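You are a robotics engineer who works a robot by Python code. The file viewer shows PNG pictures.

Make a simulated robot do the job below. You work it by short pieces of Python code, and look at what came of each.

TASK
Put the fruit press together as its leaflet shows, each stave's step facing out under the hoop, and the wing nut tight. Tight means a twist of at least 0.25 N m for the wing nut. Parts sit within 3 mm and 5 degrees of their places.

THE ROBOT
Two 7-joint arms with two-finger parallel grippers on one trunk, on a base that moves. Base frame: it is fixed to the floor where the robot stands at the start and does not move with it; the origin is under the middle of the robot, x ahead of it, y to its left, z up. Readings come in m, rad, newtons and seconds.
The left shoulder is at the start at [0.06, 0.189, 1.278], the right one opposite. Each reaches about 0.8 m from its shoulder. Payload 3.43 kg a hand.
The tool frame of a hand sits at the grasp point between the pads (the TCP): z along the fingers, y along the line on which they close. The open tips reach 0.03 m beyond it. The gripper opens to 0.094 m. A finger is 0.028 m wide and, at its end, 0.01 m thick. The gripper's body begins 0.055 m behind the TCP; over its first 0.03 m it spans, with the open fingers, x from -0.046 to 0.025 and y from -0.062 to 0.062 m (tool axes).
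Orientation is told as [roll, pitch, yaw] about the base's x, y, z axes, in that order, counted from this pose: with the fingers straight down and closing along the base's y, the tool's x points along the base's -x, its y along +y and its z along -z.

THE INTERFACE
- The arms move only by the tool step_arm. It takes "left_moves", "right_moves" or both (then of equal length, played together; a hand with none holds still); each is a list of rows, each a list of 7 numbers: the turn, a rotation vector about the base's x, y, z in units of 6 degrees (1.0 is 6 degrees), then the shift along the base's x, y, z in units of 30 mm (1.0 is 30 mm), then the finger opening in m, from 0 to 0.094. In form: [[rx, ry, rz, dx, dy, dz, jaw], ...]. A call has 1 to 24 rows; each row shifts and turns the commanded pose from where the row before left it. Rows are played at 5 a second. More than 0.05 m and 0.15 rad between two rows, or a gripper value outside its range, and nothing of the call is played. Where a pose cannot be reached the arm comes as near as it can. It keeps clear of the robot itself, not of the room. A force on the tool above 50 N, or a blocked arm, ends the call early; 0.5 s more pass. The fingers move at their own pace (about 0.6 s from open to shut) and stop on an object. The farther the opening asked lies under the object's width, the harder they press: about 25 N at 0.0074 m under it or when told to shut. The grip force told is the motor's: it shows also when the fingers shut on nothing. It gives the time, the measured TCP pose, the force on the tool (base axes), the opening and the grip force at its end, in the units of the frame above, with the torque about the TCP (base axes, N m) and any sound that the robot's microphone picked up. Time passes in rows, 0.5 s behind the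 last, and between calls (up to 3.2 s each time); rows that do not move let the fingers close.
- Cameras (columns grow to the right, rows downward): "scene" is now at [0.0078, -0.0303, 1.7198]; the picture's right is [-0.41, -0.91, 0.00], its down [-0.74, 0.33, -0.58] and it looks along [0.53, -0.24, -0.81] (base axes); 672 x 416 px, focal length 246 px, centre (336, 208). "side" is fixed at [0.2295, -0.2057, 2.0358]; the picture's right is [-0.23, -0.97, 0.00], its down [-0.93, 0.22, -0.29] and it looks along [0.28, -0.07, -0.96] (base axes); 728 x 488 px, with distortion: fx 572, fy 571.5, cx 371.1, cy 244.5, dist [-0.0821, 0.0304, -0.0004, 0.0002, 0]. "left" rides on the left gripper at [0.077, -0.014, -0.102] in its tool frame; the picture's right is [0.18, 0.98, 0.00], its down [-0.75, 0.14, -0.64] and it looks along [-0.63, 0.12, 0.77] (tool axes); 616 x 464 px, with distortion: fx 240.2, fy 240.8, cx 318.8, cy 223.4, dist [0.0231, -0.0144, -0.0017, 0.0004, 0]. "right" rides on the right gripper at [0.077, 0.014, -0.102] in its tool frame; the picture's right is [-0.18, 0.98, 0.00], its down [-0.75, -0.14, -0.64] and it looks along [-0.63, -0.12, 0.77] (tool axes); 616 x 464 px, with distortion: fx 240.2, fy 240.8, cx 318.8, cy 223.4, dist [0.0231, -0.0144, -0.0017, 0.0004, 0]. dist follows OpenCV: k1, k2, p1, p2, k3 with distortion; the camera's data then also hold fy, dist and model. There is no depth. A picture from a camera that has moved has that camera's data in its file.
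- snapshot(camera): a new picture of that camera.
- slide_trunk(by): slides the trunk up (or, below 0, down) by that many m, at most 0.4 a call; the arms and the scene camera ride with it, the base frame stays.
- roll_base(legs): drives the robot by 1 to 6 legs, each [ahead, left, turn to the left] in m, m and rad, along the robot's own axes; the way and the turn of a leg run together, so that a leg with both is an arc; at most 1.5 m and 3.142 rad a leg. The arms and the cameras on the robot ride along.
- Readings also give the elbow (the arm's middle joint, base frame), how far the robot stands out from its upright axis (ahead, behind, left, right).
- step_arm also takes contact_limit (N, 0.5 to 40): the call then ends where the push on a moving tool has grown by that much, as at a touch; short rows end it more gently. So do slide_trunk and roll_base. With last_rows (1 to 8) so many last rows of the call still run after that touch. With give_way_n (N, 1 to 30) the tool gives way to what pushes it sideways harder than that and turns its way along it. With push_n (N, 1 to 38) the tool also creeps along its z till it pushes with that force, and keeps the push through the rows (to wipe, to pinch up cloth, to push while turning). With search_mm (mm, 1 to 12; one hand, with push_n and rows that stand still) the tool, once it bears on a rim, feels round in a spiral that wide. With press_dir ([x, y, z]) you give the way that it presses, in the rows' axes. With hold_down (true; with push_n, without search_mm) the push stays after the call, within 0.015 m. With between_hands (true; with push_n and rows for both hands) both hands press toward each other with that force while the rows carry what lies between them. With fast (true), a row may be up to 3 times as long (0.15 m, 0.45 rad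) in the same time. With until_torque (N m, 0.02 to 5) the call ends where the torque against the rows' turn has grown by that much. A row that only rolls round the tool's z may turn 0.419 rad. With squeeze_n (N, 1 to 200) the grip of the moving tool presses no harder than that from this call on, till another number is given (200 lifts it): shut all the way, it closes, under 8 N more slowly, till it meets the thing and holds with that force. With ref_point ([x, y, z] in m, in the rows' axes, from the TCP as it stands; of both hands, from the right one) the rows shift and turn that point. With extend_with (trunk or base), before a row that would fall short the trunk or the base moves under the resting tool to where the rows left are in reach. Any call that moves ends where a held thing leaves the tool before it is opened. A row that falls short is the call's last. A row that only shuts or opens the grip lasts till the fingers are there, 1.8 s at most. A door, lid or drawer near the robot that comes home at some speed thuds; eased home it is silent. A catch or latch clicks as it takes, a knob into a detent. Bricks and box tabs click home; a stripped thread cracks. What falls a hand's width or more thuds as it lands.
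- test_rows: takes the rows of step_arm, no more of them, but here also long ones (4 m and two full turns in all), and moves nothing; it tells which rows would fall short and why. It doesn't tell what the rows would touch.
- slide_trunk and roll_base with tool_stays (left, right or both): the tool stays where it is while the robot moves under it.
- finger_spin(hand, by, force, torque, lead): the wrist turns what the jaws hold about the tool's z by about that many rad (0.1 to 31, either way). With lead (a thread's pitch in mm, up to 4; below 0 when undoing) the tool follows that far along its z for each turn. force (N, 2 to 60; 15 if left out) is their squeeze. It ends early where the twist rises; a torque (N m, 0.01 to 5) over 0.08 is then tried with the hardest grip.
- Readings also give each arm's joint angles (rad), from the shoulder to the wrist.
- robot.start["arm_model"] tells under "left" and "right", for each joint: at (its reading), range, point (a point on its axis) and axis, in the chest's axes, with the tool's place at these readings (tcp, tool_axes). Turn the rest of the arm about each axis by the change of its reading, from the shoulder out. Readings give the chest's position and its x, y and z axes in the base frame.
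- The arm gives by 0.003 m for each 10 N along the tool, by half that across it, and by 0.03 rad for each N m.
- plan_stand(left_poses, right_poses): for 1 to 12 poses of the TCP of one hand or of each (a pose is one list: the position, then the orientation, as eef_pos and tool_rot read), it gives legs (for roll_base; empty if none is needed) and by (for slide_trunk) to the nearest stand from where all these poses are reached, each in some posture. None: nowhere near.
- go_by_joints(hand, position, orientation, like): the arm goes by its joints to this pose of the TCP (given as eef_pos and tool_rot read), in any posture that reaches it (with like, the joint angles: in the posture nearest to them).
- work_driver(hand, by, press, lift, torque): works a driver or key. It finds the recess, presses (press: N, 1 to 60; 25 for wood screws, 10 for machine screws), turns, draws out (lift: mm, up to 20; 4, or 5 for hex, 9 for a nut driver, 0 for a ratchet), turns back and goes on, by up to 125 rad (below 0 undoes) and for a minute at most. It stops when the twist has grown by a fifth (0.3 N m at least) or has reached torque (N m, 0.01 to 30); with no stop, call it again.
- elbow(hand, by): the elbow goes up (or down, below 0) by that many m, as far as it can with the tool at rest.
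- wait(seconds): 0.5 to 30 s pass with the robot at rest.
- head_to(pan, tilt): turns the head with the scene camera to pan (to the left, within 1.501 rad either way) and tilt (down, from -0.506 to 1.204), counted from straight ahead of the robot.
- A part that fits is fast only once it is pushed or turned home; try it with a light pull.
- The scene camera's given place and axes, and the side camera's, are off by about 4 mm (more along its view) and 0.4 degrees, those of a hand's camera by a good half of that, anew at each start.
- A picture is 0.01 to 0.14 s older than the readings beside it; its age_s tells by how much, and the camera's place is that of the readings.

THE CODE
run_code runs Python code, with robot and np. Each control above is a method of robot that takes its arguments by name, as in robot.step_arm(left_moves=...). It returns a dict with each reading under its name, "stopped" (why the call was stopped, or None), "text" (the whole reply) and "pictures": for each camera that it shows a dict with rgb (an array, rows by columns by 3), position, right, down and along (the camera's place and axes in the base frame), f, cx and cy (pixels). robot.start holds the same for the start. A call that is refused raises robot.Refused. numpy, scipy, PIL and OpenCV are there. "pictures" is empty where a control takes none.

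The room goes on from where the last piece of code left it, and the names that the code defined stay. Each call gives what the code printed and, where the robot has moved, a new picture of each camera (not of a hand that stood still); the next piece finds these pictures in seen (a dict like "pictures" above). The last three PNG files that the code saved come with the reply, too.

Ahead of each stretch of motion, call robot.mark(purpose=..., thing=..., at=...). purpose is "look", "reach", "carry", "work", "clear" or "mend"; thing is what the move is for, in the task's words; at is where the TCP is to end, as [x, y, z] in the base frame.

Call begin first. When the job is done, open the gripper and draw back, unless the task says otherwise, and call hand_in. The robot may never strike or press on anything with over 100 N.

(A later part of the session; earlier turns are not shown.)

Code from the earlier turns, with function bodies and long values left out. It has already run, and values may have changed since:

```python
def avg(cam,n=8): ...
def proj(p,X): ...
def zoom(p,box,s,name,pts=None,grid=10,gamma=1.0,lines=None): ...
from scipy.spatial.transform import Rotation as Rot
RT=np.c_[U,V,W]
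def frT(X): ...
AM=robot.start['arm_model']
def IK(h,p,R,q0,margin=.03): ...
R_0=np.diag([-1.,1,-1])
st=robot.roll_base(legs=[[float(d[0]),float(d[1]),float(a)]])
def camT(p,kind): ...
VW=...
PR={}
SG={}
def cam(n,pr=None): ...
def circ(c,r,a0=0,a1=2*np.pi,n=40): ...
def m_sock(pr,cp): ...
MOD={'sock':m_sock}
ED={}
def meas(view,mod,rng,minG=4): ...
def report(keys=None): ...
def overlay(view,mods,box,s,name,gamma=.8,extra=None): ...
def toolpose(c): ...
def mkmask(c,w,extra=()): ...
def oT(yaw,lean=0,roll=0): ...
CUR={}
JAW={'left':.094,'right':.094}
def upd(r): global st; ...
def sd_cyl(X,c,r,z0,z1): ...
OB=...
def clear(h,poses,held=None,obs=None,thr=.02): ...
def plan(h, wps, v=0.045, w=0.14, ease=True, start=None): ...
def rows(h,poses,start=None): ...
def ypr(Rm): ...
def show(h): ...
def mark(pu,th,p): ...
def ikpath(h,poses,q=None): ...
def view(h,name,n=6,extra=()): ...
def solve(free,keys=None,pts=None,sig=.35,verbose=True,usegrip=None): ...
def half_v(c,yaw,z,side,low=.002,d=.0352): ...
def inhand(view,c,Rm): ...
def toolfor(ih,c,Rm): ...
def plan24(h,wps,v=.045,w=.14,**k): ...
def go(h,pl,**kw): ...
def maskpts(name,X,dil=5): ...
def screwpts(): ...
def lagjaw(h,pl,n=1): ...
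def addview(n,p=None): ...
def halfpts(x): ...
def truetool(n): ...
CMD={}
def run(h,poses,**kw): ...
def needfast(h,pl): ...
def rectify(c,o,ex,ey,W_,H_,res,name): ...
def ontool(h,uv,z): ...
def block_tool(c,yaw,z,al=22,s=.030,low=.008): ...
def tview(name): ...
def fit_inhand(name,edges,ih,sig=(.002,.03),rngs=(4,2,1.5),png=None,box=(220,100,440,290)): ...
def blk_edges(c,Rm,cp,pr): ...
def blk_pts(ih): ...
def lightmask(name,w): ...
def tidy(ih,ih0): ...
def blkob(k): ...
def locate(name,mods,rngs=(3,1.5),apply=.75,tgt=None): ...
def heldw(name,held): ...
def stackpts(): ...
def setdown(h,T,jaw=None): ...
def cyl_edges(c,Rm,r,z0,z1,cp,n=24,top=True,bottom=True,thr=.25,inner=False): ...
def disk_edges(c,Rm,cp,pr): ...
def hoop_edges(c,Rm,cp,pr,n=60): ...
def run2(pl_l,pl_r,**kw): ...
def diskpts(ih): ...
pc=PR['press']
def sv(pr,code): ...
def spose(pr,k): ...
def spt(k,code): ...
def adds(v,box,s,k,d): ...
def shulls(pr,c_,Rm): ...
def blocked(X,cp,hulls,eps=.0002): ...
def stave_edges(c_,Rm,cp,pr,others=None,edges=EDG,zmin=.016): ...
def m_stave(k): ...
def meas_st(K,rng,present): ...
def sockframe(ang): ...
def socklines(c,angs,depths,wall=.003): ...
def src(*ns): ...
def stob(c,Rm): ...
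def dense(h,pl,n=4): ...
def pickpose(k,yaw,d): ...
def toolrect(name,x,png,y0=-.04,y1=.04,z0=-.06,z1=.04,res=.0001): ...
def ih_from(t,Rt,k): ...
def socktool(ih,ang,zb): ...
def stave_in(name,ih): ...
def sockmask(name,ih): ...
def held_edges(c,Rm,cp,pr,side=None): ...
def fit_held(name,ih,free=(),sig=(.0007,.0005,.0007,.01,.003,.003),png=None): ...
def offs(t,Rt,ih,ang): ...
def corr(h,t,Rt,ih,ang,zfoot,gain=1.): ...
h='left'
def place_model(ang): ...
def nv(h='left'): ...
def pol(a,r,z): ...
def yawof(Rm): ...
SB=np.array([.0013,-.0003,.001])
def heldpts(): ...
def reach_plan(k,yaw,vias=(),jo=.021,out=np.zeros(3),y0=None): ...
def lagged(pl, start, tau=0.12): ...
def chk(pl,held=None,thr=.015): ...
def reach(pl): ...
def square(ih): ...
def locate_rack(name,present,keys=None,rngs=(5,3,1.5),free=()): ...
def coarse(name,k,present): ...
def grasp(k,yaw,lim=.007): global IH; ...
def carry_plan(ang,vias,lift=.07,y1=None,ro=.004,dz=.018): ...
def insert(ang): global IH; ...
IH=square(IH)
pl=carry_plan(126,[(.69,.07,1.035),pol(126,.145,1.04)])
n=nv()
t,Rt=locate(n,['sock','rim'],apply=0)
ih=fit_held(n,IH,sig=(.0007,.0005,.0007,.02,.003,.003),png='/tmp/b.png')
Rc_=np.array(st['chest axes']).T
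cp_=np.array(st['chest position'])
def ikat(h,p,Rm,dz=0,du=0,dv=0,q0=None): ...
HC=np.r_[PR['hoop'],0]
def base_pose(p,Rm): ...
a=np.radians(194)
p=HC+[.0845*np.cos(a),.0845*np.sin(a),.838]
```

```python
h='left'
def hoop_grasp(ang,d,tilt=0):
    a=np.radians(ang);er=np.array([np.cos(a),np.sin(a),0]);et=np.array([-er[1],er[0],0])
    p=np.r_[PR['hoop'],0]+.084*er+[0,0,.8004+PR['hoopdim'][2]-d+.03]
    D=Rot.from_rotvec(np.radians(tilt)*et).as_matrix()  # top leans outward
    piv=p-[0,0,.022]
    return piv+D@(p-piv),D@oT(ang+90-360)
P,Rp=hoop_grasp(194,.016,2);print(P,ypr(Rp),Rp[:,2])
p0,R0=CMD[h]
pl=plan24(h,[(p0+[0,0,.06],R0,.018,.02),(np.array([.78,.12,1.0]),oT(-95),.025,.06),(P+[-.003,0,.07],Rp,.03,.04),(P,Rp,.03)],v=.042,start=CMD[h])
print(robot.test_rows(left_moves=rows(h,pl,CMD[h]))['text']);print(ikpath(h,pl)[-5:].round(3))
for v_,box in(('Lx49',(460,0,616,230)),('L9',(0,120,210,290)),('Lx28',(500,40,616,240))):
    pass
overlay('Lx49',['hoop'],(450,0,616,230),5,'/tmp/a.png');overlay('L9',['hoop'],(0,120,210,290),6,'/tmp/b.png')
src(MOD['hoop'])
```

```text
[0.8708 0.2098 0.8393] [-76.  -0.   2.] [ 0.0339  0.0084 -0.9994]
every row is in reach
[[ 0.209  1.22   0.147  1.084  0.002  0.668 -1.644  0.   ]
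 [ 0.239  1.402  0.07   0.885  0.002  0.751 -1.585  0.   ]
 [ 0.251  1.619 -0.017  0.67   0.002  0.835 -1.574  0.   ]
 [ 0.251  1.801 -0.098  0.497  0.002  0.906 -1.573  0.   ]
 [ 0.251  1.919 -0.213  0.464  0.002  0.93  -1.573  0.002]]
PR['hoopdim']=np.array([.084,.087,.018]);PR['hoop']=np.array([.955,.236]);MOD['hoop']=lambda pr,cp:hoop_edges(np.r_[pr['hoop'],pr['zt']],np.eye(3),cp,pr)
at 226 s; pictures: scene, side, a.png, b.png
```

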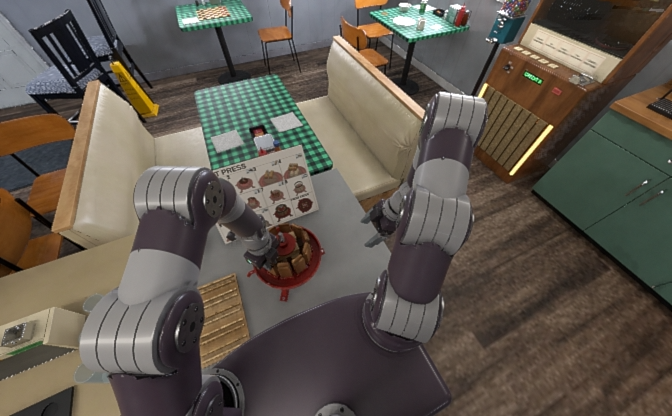

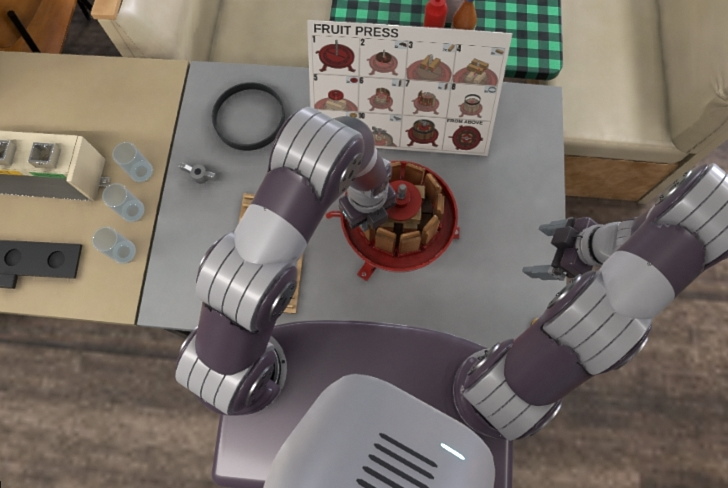

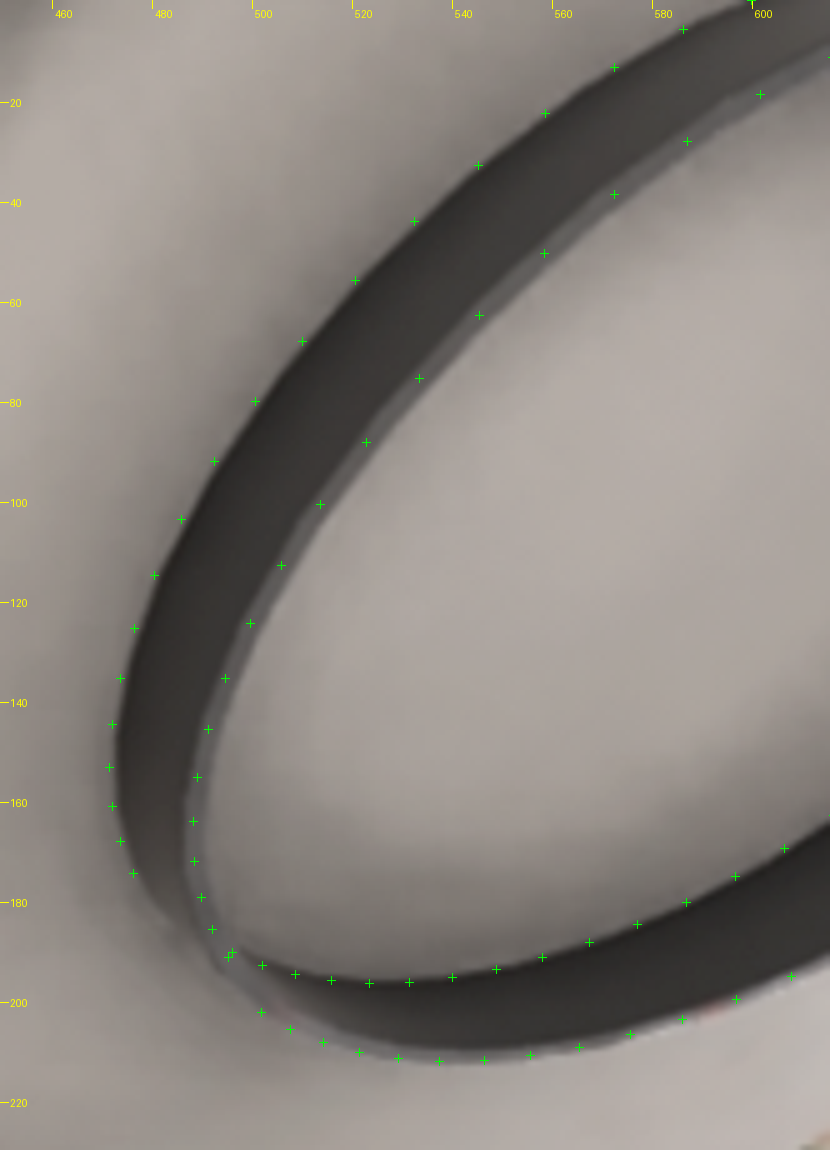

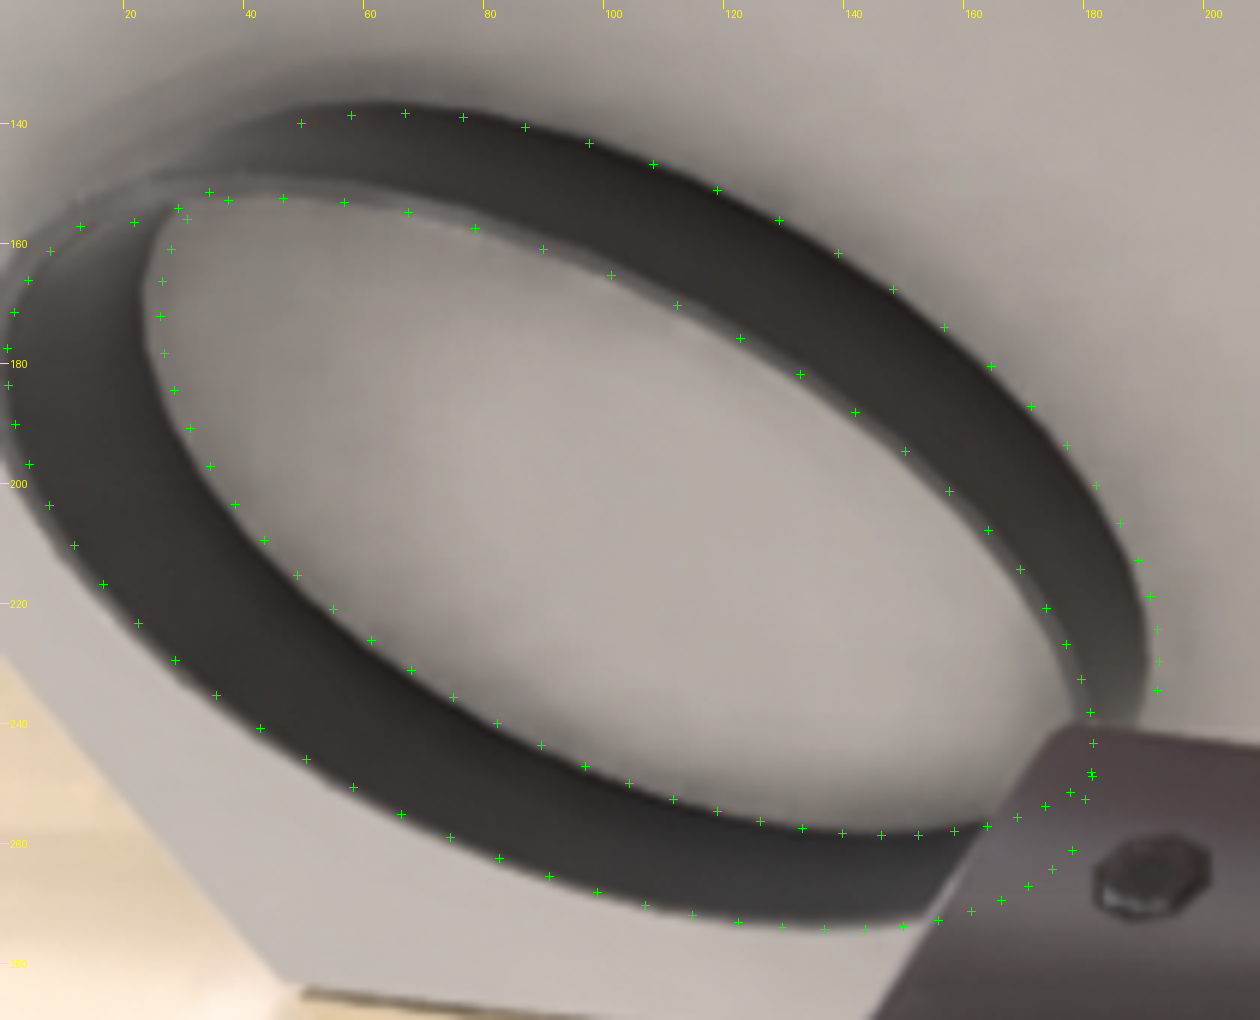

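```python
HV=['Lx49','L9','L7','Lx28','Lx44','Lx16']
for v_ in HV:
    VW[v_]['mask']=None;mkmask(VW[v_],VW[v_]['w']);PR['v_'+v_][:]=0;SG['v_'+v_]=(np.zeros(6),np.r_[np.ones(3)*.0008,np.ones(3)*.002])
K=[(v_,'hoop') for v_ in HV]
for rng in(4,2,1.5):
    for v_,m in K:meas(v_,m,rng)
    solve(['hoop','hoopdim']+['v_'+v_ for v_ in HV],K,[],verbose=rng==1.5)
report(K)
for k in K:del ED[k]
HB=np.array([PR['hoop'][0],PR['hoop'][1]])
def sd_ring(X,c,ri,ro,z0,z1):
    r=np.hypot(X[:,0]-c[0],X[:,1]-c[1]);a=np.abs(r-(ri+ro)/2)-(ro-ri)/2;b=np.maximum(z0-X[:,2],X[:,2]-z1)
    return np.minimum(np.maximum(a,b),0)+np.hypot(np.maximum(a,0),np.maximum(b,0))
OB['hoop']=lambda X:sd_ring(X,PR['hoop'],.083,.086,.80,.825)
OB['nut']=lambda X:sd_cyl(X,[.793,.327],.047,.8,.855)
P,Rp=hoop_grasp(194,.017,1.5)
er=sockframe(126)[1][:,0];p0,R0=CMD[h];p0=p0+.0011*er+[0,0,.0007];jo=.018
J=JAW[h];JAW[h]=jo
w=[(p0+[0,0,.058],R0,jo,.018),(np.array([.75,.09,1.0]),oT(-100),.024,.07),(P+[-.004,-.001,.07],Rp,.028,.04),(P+[0,0,.003],Rp,.028)]
pl=[(p0,R0,jo),(p0+[0,0,.016],R0,jo),(p0+[0,0,.04],R0,jo)]+lagjaw(h,plan(h,w,v=.04,w=.16,start=(p0+[0,0,.04],R0)));JAW[h]=J
chk(pl)
for x in pl: print(x[0].round(3),ypr(x[1]),round(x[2],3))
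```

```text
hoop [0.9547 0.2296] +- [0.0006 0.0005]
hoopdim [0.0824 0.0862 0.025 ] +- [0.0002 0.0002 0.0002]
Lx49 hoop 62 0.18 | L9 hoop 66 0.10 | L7 hoop 51 0.08 | Lx28 hoop 47 0.15 | Lx44 hoop 27 0.26 | Lx16 hoop 46 0.08 | 
17 rows; j7 -2.05 -1.57 j6 0.27 ik 0.0035 {('fing', 'table'): (0.0103, 17.0), ('fing', 'b4'): (0.0011, 0.2), ('fing', 'disk'): (0.0135, 0.2), ('fing', 'p90'): (0.0113, 0.2), ('fing', 'p162'): (0.0125, 0.2), ('fing', 'p126'): (0.0009, 2.2), ('fing', 'hoop'): (0.0104, 16.5)}
[ 0.653 -0.082  0.992] [-144.28    0.01   -0.29] 0.018
[ 0.653 -0.082  1.008] [-144.28    0.01   -0.29] 0.018
[ 0.653 -0.082  1.032] [-144.28    0.01   -0.29] 0.018
[ 0.656 -0.075  1.047] [-143.      0.     -0.28] 0.018
[ 0.674 -0.045  1.039] [-134.76   -0.01   -0.23] 0.018
[ 0.691 -0.014  1.03 ] [-126.66   -0.02   -0.17] 0.019
[0.709 0.018 1.021] [-118.56   -0.02   -0.12] 0.02
[0.727 0.049 1.011] [-110.43   -0.02   -0.07] 0.021
[0.747 0.078 0.999] [-102.22   -0.     -0.01] 0.023
[0.768 0.106 0.985] [-96.52  -0.04   0.22] 0.024
[0.791 0.13  0.969] [-91.79  -0.07   0.51] 0.025
[0.814 0.154 0.951] [-87.1   -0.08   0.81] 0.025
[0.837 0.177 0.933] [-82.4   -0.06   1.1 ] 0.026
[0.859 0.198 0.912] [-77.39  -0.02   1.41] 0.027
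[0.87  0.208 0.879] [-76.   -0.    1.5] 0.028
[0.872 0.209 0.853] [-76.   -0.    1.5] 0.028
[0.873 0.209 0.841] [-76.   -0.    1.5] 0.028
at 226 s; pictures: none, as the robot has not moved
```

```python
mark('clear','stave',pl[0][0]);run(h,pl[:1])
mark('reach','hoop',pl[-1][0]);go(h,pl[1:])
print(st['chest position'],st['trunk travel left (down, up)'])
n=nv();lightmask(n,st['left_gripper_width']);SG['v_'+n]=(np.zeros(6),np.r_[np.ones(3)*.0015,np.ones(3)*.002])
t,Rt=locate(n,['hoop'],rngs=(5,3,1.5),apply=0)
overlay(n,['hoop'],(260,20,616,300),3.5,'/tmp/a.png');print(P,(P-t)*1e3)
addview('S12',camT(avg('side'),'side'));zoom(VW['S12'],(325,145,475,285),8,'/tmp/b.png')
```

```text
left t 228.0 p [ 0.652  -0.0831  0.9917] yaw/lean/roll [-144.19   -0.19   -0.29] F [-0.4  0.1  0.4] M [-0.02 -0.04  0.02] w 0.018 g 0.0 q [-0.45  0.65  0.43  1.8  -0.01  0.26 -2.05]
["left joints allow a turn about the tool's z of: [0.873, -5.061]"]
  err mm [-0.7 -0.9  0.2] deg [ 0.12 -0.16  0.09]
left t 231.8 p [0.8698 0.2099 0.8498] yaw/lean/roll [-76.05   0.09   1.3 ] F [-0.6  0.1 -0.1] M [-0.01  0.02  0.  ] w 0.0271 g 0.0 q [ 0.25  1.88 -0.16  0.43  0.    0.97 -1.58]
['left hand out of reach, approached as far as the arm can: row 16 (row 16: joint 6 at its end (1 is at the shoulder); short by 0.009 m and 0.0 rad)', "left joints allow a turn about the tool's z of: [1.396, -4.538]"]
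  err mm [-2.8  0.7  8.4] deg [-0.13  0.17 -0.05]
[0.2252, -0.192, 1.2785] [-0.851, 0.139]
located [0.8703 0.2088 0.849 ] [-76.04   0.23   1.44] vs read [ 0.5 -1.1 -0.8] Lx53 hoop 79 0.31 | 
[0.8726 0.2091 0.8384] [  2.3686   0.3418 -10.6404]
at 232 s; pictures: scene, left, side, a.png, b.png
```

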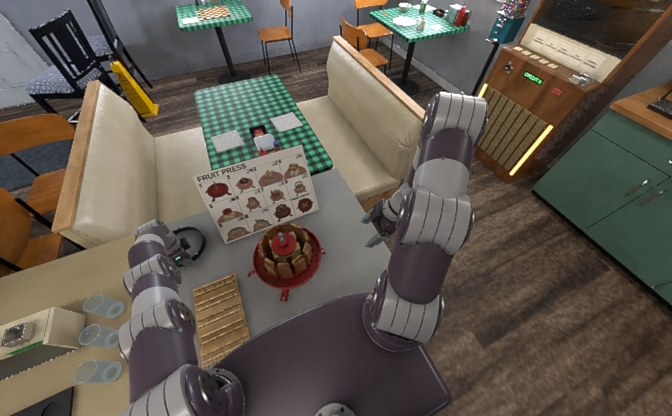

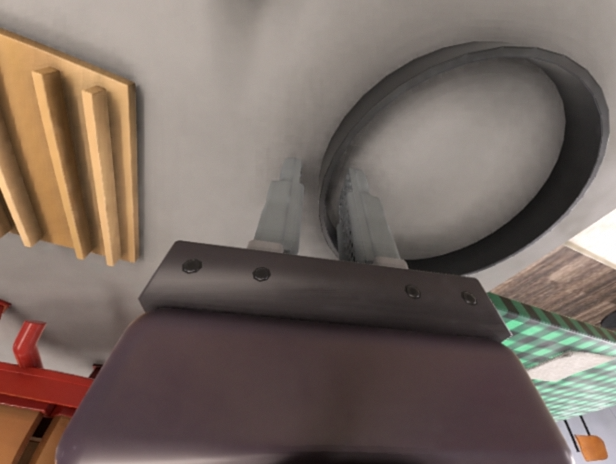

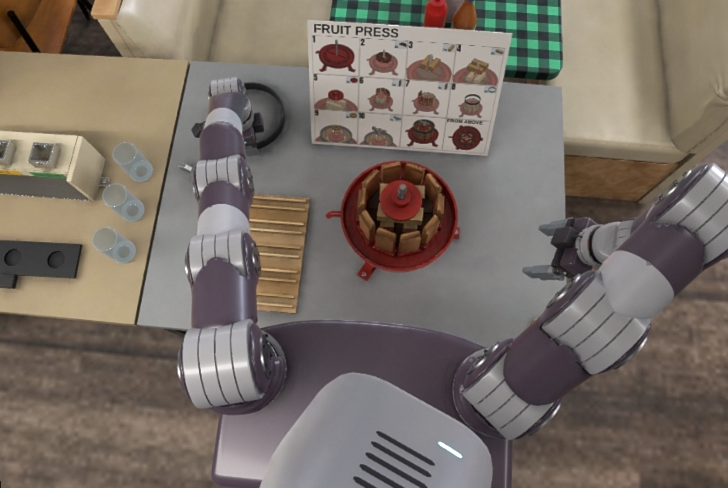

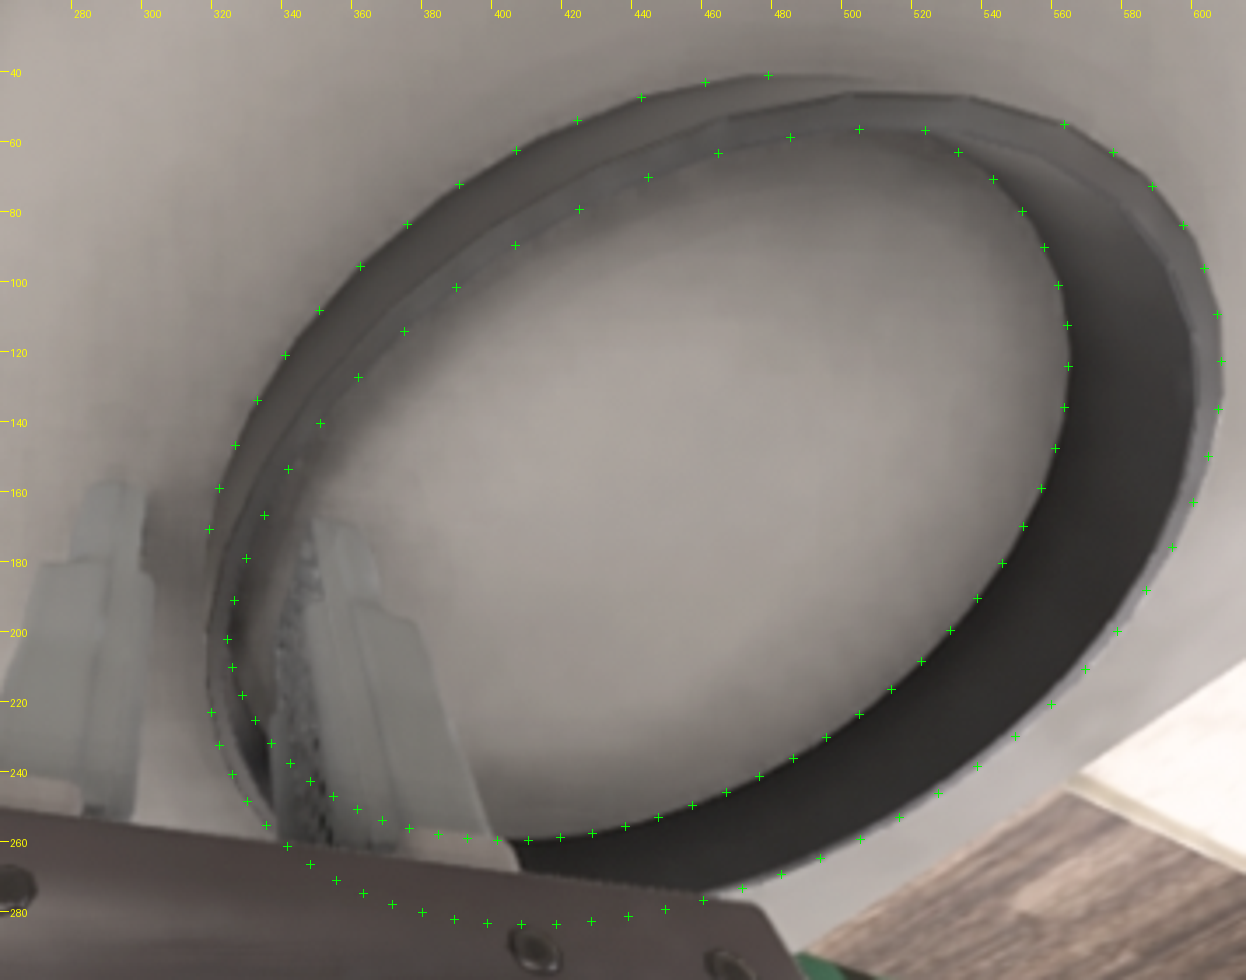

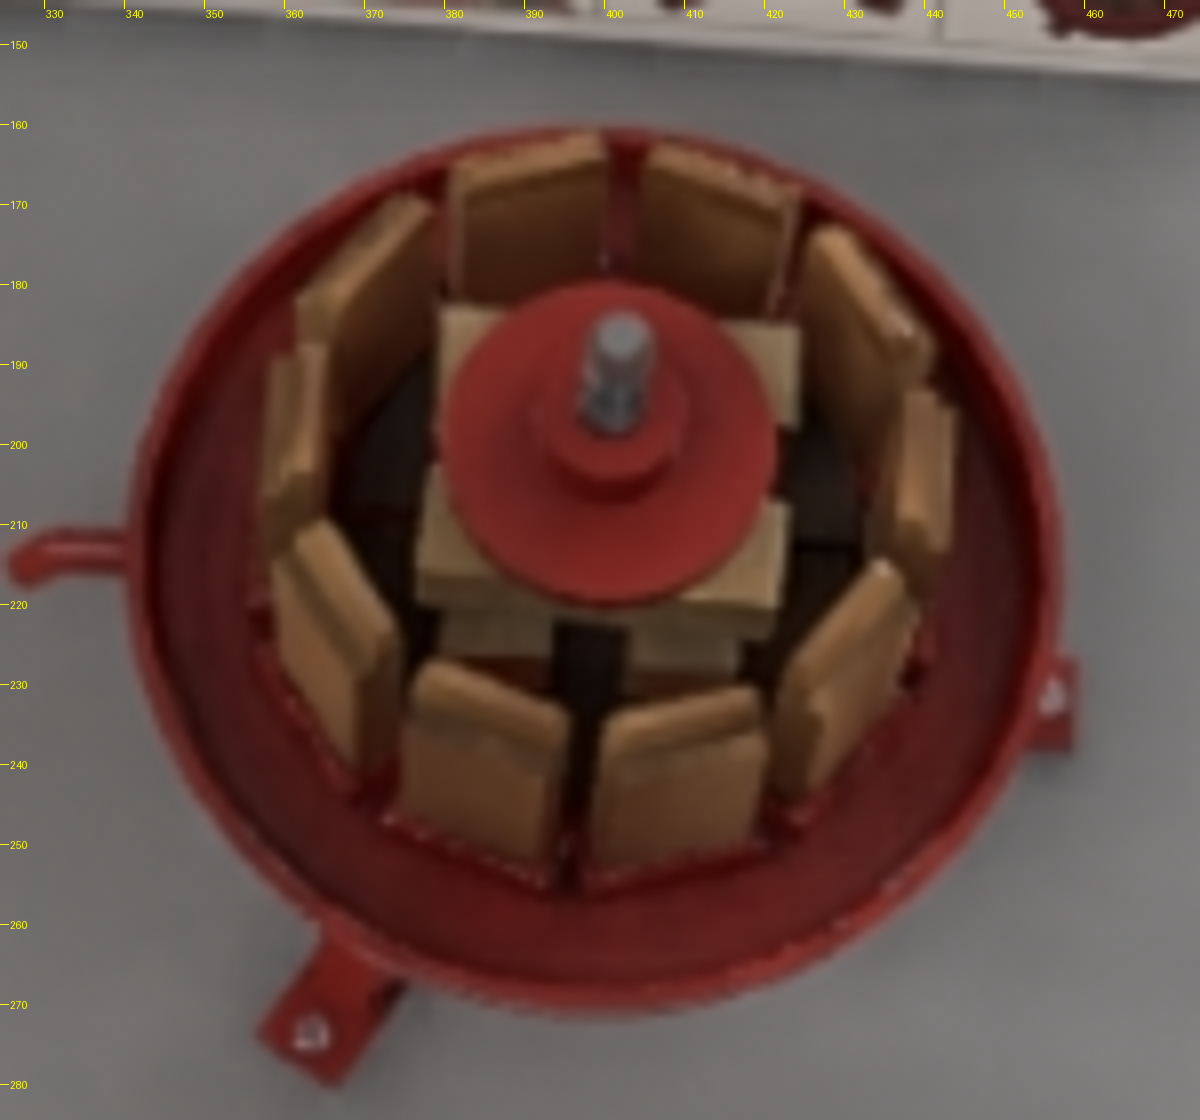

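```python
mark('reach','hoop',P)
r=robot.slide_trunk(by=-.07,tool_stays='left');upd(r);show('left');show('right');CMD['left']=None;CMD['right']=None
print(st['chest position'])
n=nv();lightmask(n,st['left_gripper_width']);SG['v_'+n]=(np.zeros(6),np.r_[np.ones(3)*.0015,np.ones(3)*.002])
t,Rt=locate(n,['hoop'],rngs=(5,3,1.5),apply=0);print((P-t)*1e3)
```

```text
left t 233.6 p [0.8693 0.2102 0.8507] yaw/lean/roll [-75.94   0.04   1.35] F [ 0.3 -0.1 -0.2] M [-0.    0.01  0.01] w 0.0271 g 0.1 q [ 0.26  1.57 -0.2   0.92  0.    0.83 -1.58]
right t 233.6 p [ 0.6002 -0.4217  0.9601] yaw/lean/roll [69.86 27.88 -0.06] F [-0.4 -0.2 -0.2] M [ 0.05  0.01 -0.02] w 0.08 g 0.0 q [ 0.72  0.64  0.27  2.08 -2.16 -0.56  0.25]
[0.2241, -0.1919, 1.2082]
located [0.8692 0.2088 0.8499] [-75.94   0.18   1.5 ] vs read [-0.1 -1.4 -0.8] Lx54 hoop 79 0.25 | 
[  3.4272   0.3415 -11.5162]
at 234 s; pictures: scene, right, side
```

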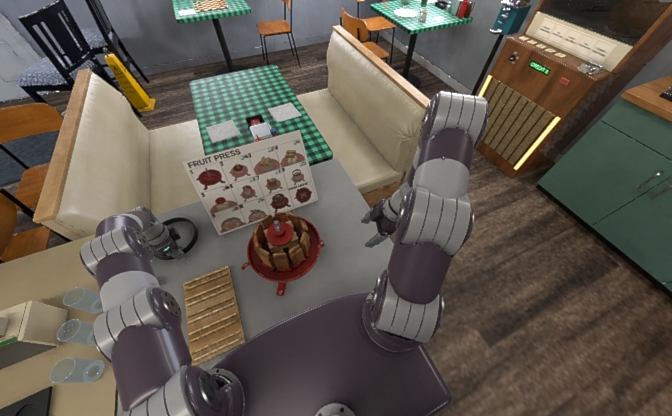

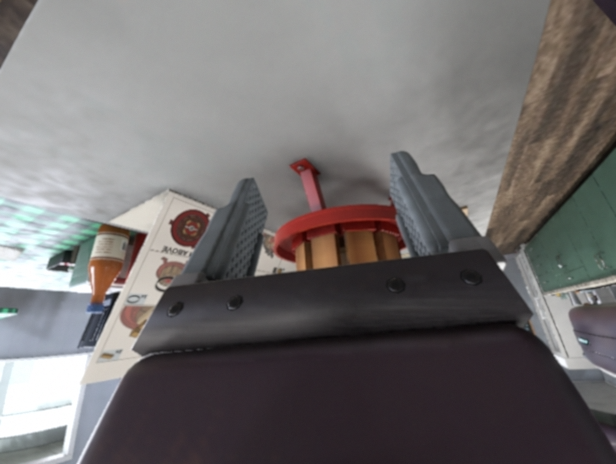

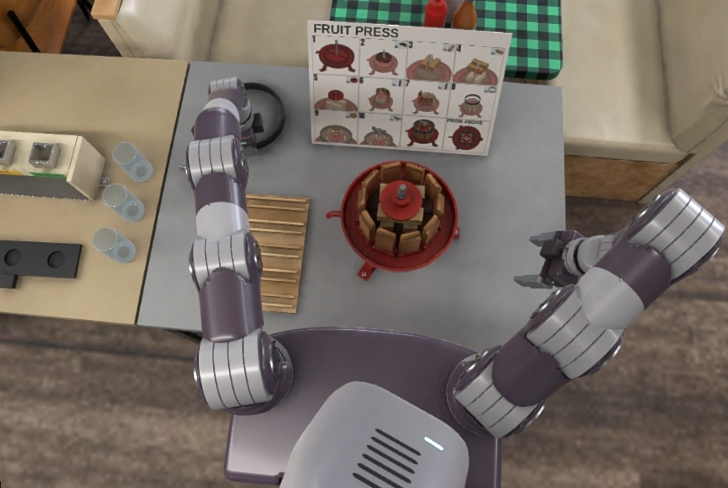

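```python
CMD[h]=(t.copy(),CUR[h][1])
run(h,[(t+.6*(P-t),Rp,.024),(P,Rp,.02),(P,Rp,.016),(P,Rp,0),(P,Rp,0)])
CMD[h]=(.5*(CUR[h][0]+P+[0,.0014,.0008]),CMD[h][1])
n=nv();lightmask(n,st['left_gripper_width'])
ih0=inhand(n,np.r_[PR['hoop'],.8004],np.eye(3))
HIH=fit_inhand(n,hoop_edges,ih0,sig=(.002,.03),png='/tmp/a.png',box=(300,20,616,290))
def hoop_world(ih,t,Rt):
    c=t+Rt@ih[0];z=Rt@ih[1][:,2];return c,z
c_,z_=hoop_world(HIH,*toolpose(VW[n]));print('centre',c_,'axis deg',np.degrees(z_[:2]),'in tool',HIH[0],np.degrees(HIH[1][:2,2]))
```

```text
left t 235.9 p [0.8717 0.2099 0.8379] yaw/lean/roll [-75.9   -0.03   0.88] F [ 0.2  0.6 -0.6] M [-0.09  0.33  0.01] w 0.005 g 24.7 q [ 0.25  1.63 -0.21  0.83  0.    0.87 -1.57]
['left_mean force: [0.35, -0.01, 0.08]', 'right_mean force: [0.17, -0.02, 0.04]', "left joints allow a turn about the tool's z of: [1.396, -4.538]"]
  err mm [-0.9  0.8 -0.5] deg [-0.12  0.61  0.1 ]
ih [ 0.0017 -0.0016 -0.0023 -0.0008  0.0048  0.0001] +- [0.0001 0.0002 0.0003 0.0023 0.0022 0.03  ]
T ih 53 0.10 | 
centre [0.9527 0.2308 0.8026] axis deg [ 0.0233 -0.2802] in tool [0.0003 0.0835 0.0373] [-0.2474  0.8314]
at 236 s; pictures: scene, left, side, a.png
```

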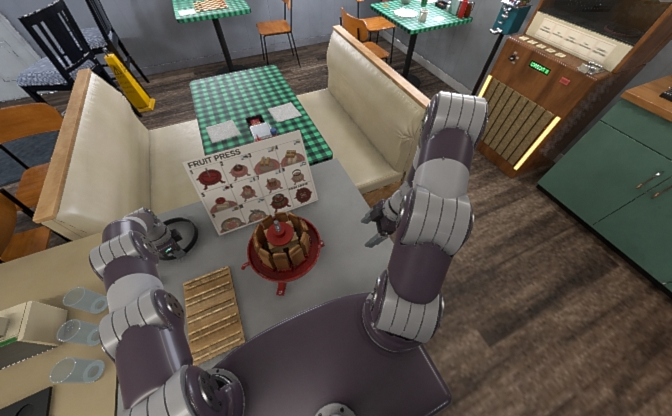

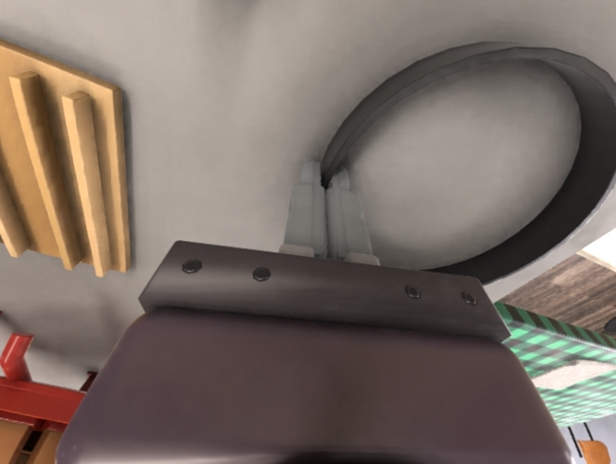

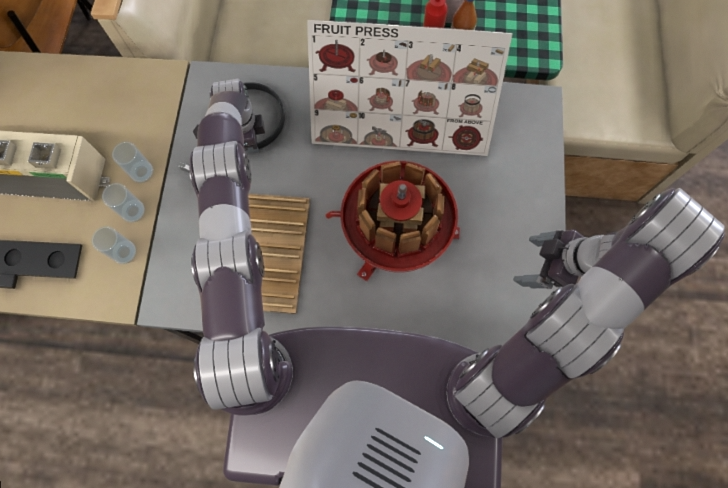

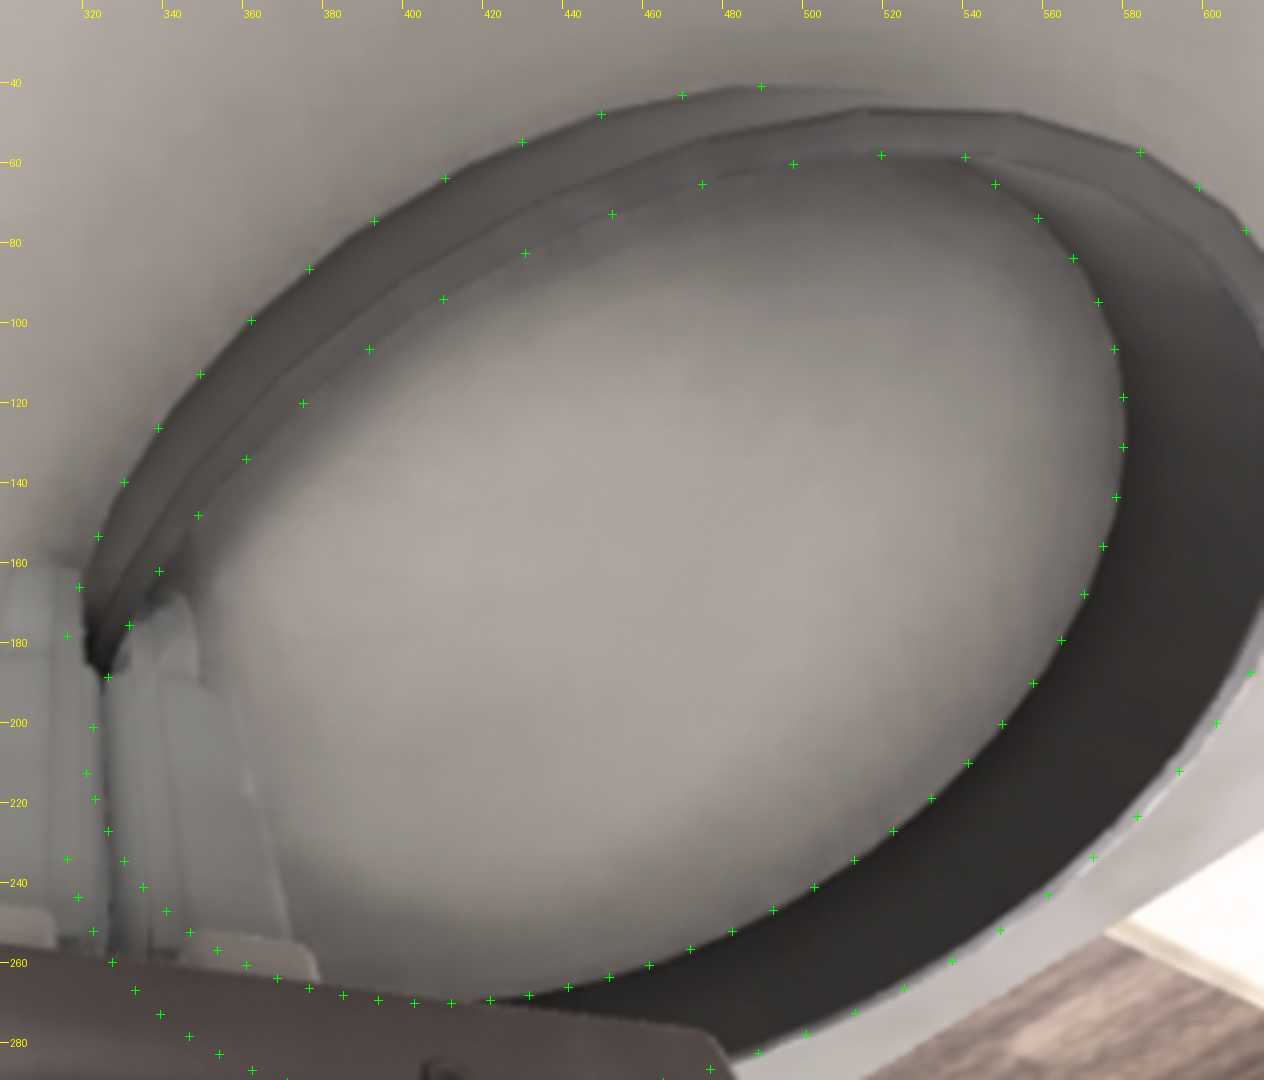

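```python
p0,R0=CMD[h];Rl=Rp
mark('carry','hoop',p0+[-.008,-.002,.04])
pl=[(p0+np.array([-.2*z*z/.04,-.05*z*z/.04,z]),Rl,0) for z in(.003,.009,.018,.028,.036,.04)]
run(h,pl)
n=nv();lightmask(n,st['left_gripper_width'])
HIH=fit_inhand(n,hoop_edges,HIH,sig=(.002,.05),rngs=(7,4,2,1.5),png='/tmp/a.png',box=(300,20,616,290))
c_,z_=hoop_world(HIH,*toolpose(VW[n]));print('centre',c_,'axis deg',np.degrees(z_[:2]),'in tool',HIH[0],np.degrees(HIH[1][:2,2]))
```

```text
left t 237.8 p [0.8653 0.2075 0.8787] yaw/lean/roll [-75.9   -0.04   2.01] F [ 0.1  0.  -4.1] M [-0.07  0.35 -0.01] w 0.0049 g 25.5 q [ 0.25  1.44 -0.18  1.06  0.    0.78 -1.57]
["left joints allow a turn about the tool's z of: [1.396, -4.538]"]
  err mm [ 1.1 -0.7  0.2] deg [ 0.16 -0.49  0.1 ]
ih [-0.0002  0.      0.0001 -0.0003 -0.0007 -0.0003] +- [0.0001 0.0002 0.0003 0.0025 0.0021 0.05  ]
T ih 59 0.16 | 
centre [0.9467 0.2277 0.8443] axis deg [-1.1022 -0.5276] in tool [0.0001 0.0835 0.0374] [-0.2074  0.813 ]
at 238 s; pictures: scene, left, side, a.png
```

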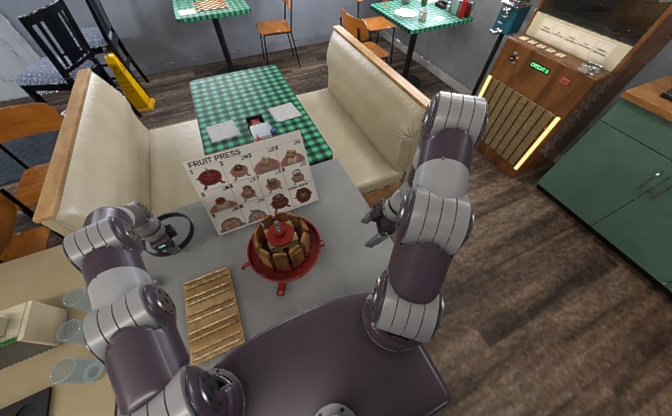

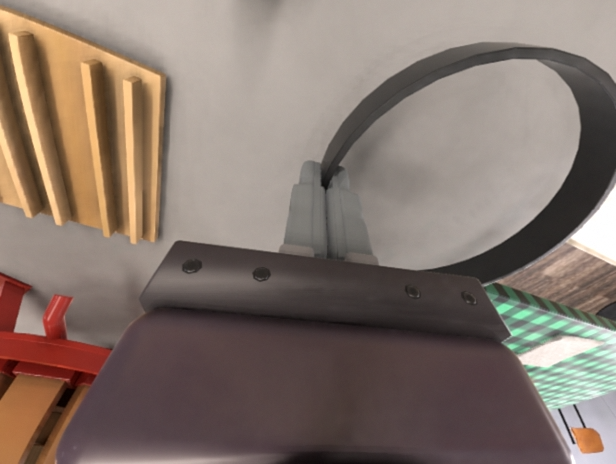

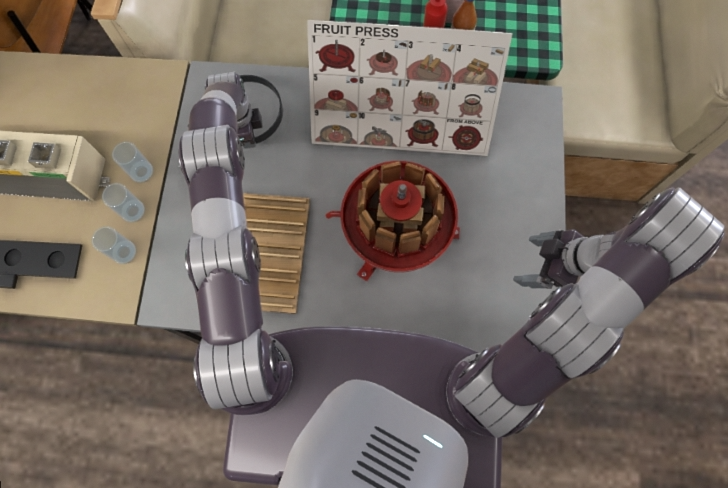

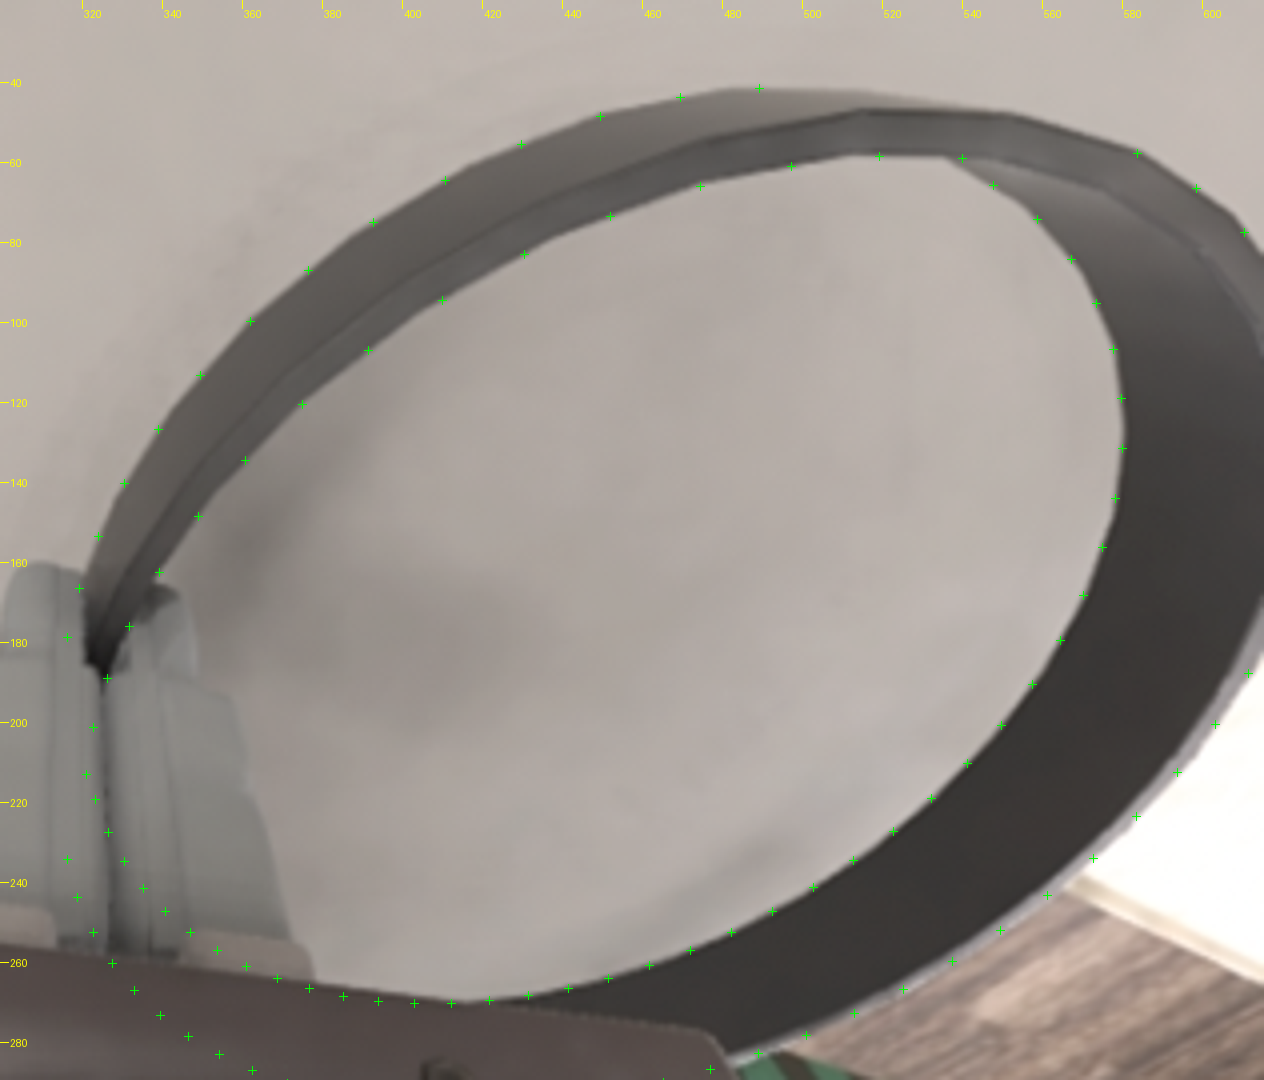

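```python
HPTS=np.concatenate([circ([0,0,z],r,n=90)[0] for z in(0,.0125,.025) for r in(.0824,.0862)])
OB.pop('hoop',None)
def hoop_tool(c,tilt=0):
    # hoop bottom centre c; tilt>0: far side lower
    a=np.radians(194);et=np.array([-np.sin(a),np.cos(a),0]);Rm=Rot.from_rotvec(-np.radians(tilt)*et).as_matrix()
    R_=oT(-76);z=R_@HIH[1][:,2];D=Rot.align_vectors([Rm[:,2]],[z])[0].as_matrix();Rt=D@R_
    return np.array(c)-Rt@HIH[0],Rt
T1=hoop_tool([.87,.17,.975]);T2=hoop_tool([.785,.02,1.062]);T3=hoop_tool(np.r_[pc[:2]+[.012,.024],1.066]);T4=hoop_tool(np.r_[pc[:2],1.02]);T5=hoop_tool(np.r_[pc[:2],.993])
pl=plan24(h,[(T1[0],T1[1],0,.06),(T2[0],T2[1],0,.06),(T3[0]+SB,T3[1],0,.03),(T4[0]+SB,T4[1],0,.015),(T5[0]+SB,T5[1],0)],v=.027,start=CMD[h])
held=HPTS@HIH[1].T+HIH[0]
def chk(pl,held=None,thr=.015,w=.014):
    J=JAW[h];JAW[h]=pl[0][2] if held is None else w;pl2=pl if held is None else [(a,b,w) for a,b,_ in pl]
    d=dense(h,pl2);JAW[h]=J;Q=ikpath(h,pl)
    A=clear(h,d,held,thr=thr);B=clear(h,lagged(pl2,CUR[h]),held,thr=thr)
    for k,v in B.items():
        if v[0]<A.get(k,(9,))[0]:A[k]=v
    print(len(pl),'rows; j7',Q[:,6].min().round(2),Q[:,6].max().round(2),'j6',Q[:,5].min().round(2),Q[:,5].max().round(2),'ik',Q[:,7].max().round(4),{k:(v[0],round(v[1]/4+.25,1)) for k,v in A.items()})
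chk(pl,held,.04,.005)
for x in pl: print(x[0].round(3),ypr(x[1]),round(x[2],3))
print(robot.test_rows(left_moves=rows(h,pl,CMD[h]))['text'])
```

```text
24 rows; j7 -1.56 -0.59 j6 0.5 0.76 ik 0.0 {('fing', 'disk'): (0.0359, 24.0), ('fing', 'p234'): (0.023, 24.0), ('fing', 'p198'): (0.0144, 24.0), ('fing', 'p162'): (0.0168, 24.0), ('held', 'screw'): (0.0205, 17.5), ('held', 'b3'): (0.0335, 24.0), ('held', 'b4'): (0.0325, 24.0), ('held', 'p18'): (0.0082, 24.0), ('held', 'p-18'): (0.0082, 24.0), ('held', 'p-54'): (0.0082, 24.0), ('held', 'p-90'): (0.0082, 24.0), ('held', 'p54'): (0.0082, 24.0), ('held', 'p90'): (0.0082, 24.0), ('held', 'p234'): (0.0082, 24.0), ('held', 'p198'): (0.0082, 24.0), ('held', 'p162'): (0.0082, 24.0), ('held', 'p126'): (0.0082, 24.0)}
[0.857 0.202 0.891] [-75.96   0.01   1.62] 0.0
[0.845 0.193 0.912] [-75.97   0.04   1.48] 0.0
[0.833 0.184 0.933] [-75.97   0.08   1.34] 0.0
[0.821 0.175 0.954] [-75.98   0.11   1.2 ] 0.0
[0.809 0.165 0.975] [-75.99   0.15   1.05] 0.0
[0.797 0.153 0.994] [-75.99   0.18   0.91] 0.0
[0.784 0.138 1.012] [-76.     0.21   0.81] 0.0
[0.772 0.12  1.027] [-76.     0.21   0.81] 0.0
[0.761 0.101 1.04 ] [-76.     0.21   0.81] 0.0
[0.749 0.081 1.051] [-76.     0.21   0.81] 0.0
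[0.738 0.061 1.063] [-76.     0.21   0.81] 0.0
[0.727 0.04  1.075] [-76.     0.21   0.81] 0.0
[0.715 0.019 1.084] [-76.     0.21   0.81] 0.0
[ 0.703 -0.002  1.092] [-76.     0.21   0.81] 0.0
[ 0.691 -0.025  1.097] [-76.     0.21   0.81] 0.0
[ 0.679 -0.048  1.1  ] [-76.     0.21   0.81] 0.0
[ 0.667 -0.071  1.1  ] [-76.     0.21   0.81] 0.0
[ 0.655 -0.094  1.101] [-76.     0.21   0.81] 0.0
[ 0.643 -0.117  1.102] [-76.     0.21   0.81] 0.0
[ 0.632 -0.139  1.096] [-76.     0.21   0.81] 0.0
[ 0.624 -0.156  1.078] [-76.     0.21   0.81] 0.0
[ 0.619 -0.166  1.055] [-76.     0.21   0.81] 0.0
[ 0.618 -0.167  1.037] [-76.     0.21   0.81] 0.0
[ 0.618 -0.167  1.029] [-76.     0.21   0.81] 0.0
every row is in reach
at 238 s; pictures: scene, side
```

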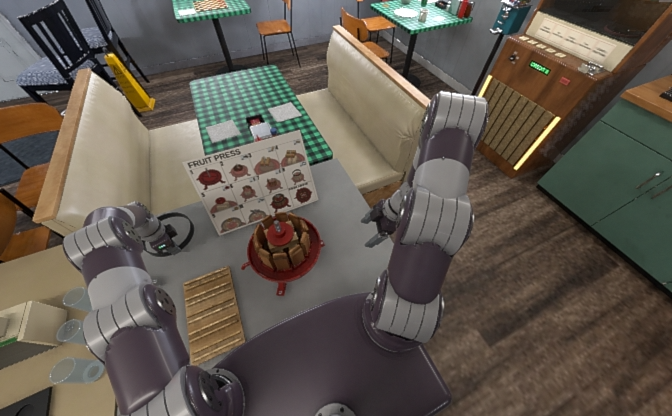

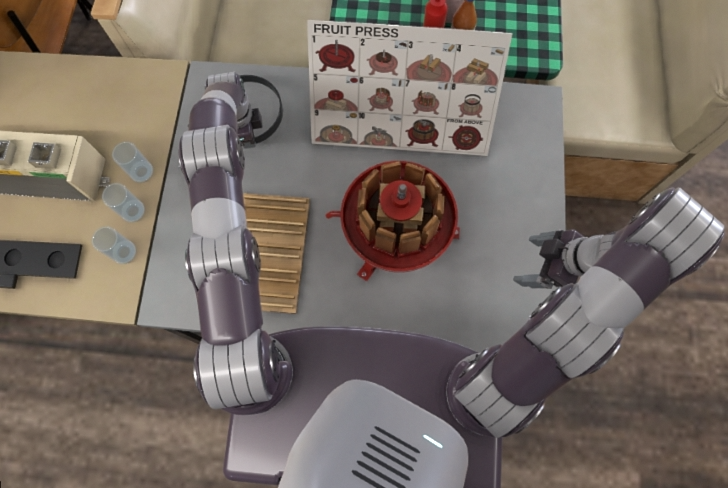

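```python
mark('carry','hoop',pl[-1][0]);go(h,pl)
n=nv();lightmask(n,st['left_gripper_width']);NH=n
t,Rt=toolpose(VW[n]);c_=t+Rt@HIH[0]
Pe=hoop_edges(c_,Rt@HIH[1],cam(n)['position'],PR)
zoom(VW[n],(290,10,616,300),4,'/tmp/a.png',pts=proj(cam(n),Pe[0][Pe[3]]),gamma=.7)
addview('S13',camT(avg('side'),'side'));zoom(VW['S13'],(325,145,475,285),7,'/tmp/b.png')
```

```text
left t 243.6 p [ 0.6187 -0.1679  1.0279] yaw/lean/roll [-76.24   0.2    1.08] F [ 0.2 -0.4 -4.6] M [-0.1   0.34  0.  ] w 0.005 g 25.1 q [-0.7   0.58  0.04  2.   -0.03  0.5  -0.6 ]
["left joints allow a turn about the tool's z of: [2.443, -3.491]"]
  err mm [ 0.9 -0.7 -1.5] deg [ 0.07 -0.25 -0.24]
at 244 s; pictures: scene, left, side, a.png, b.png
```

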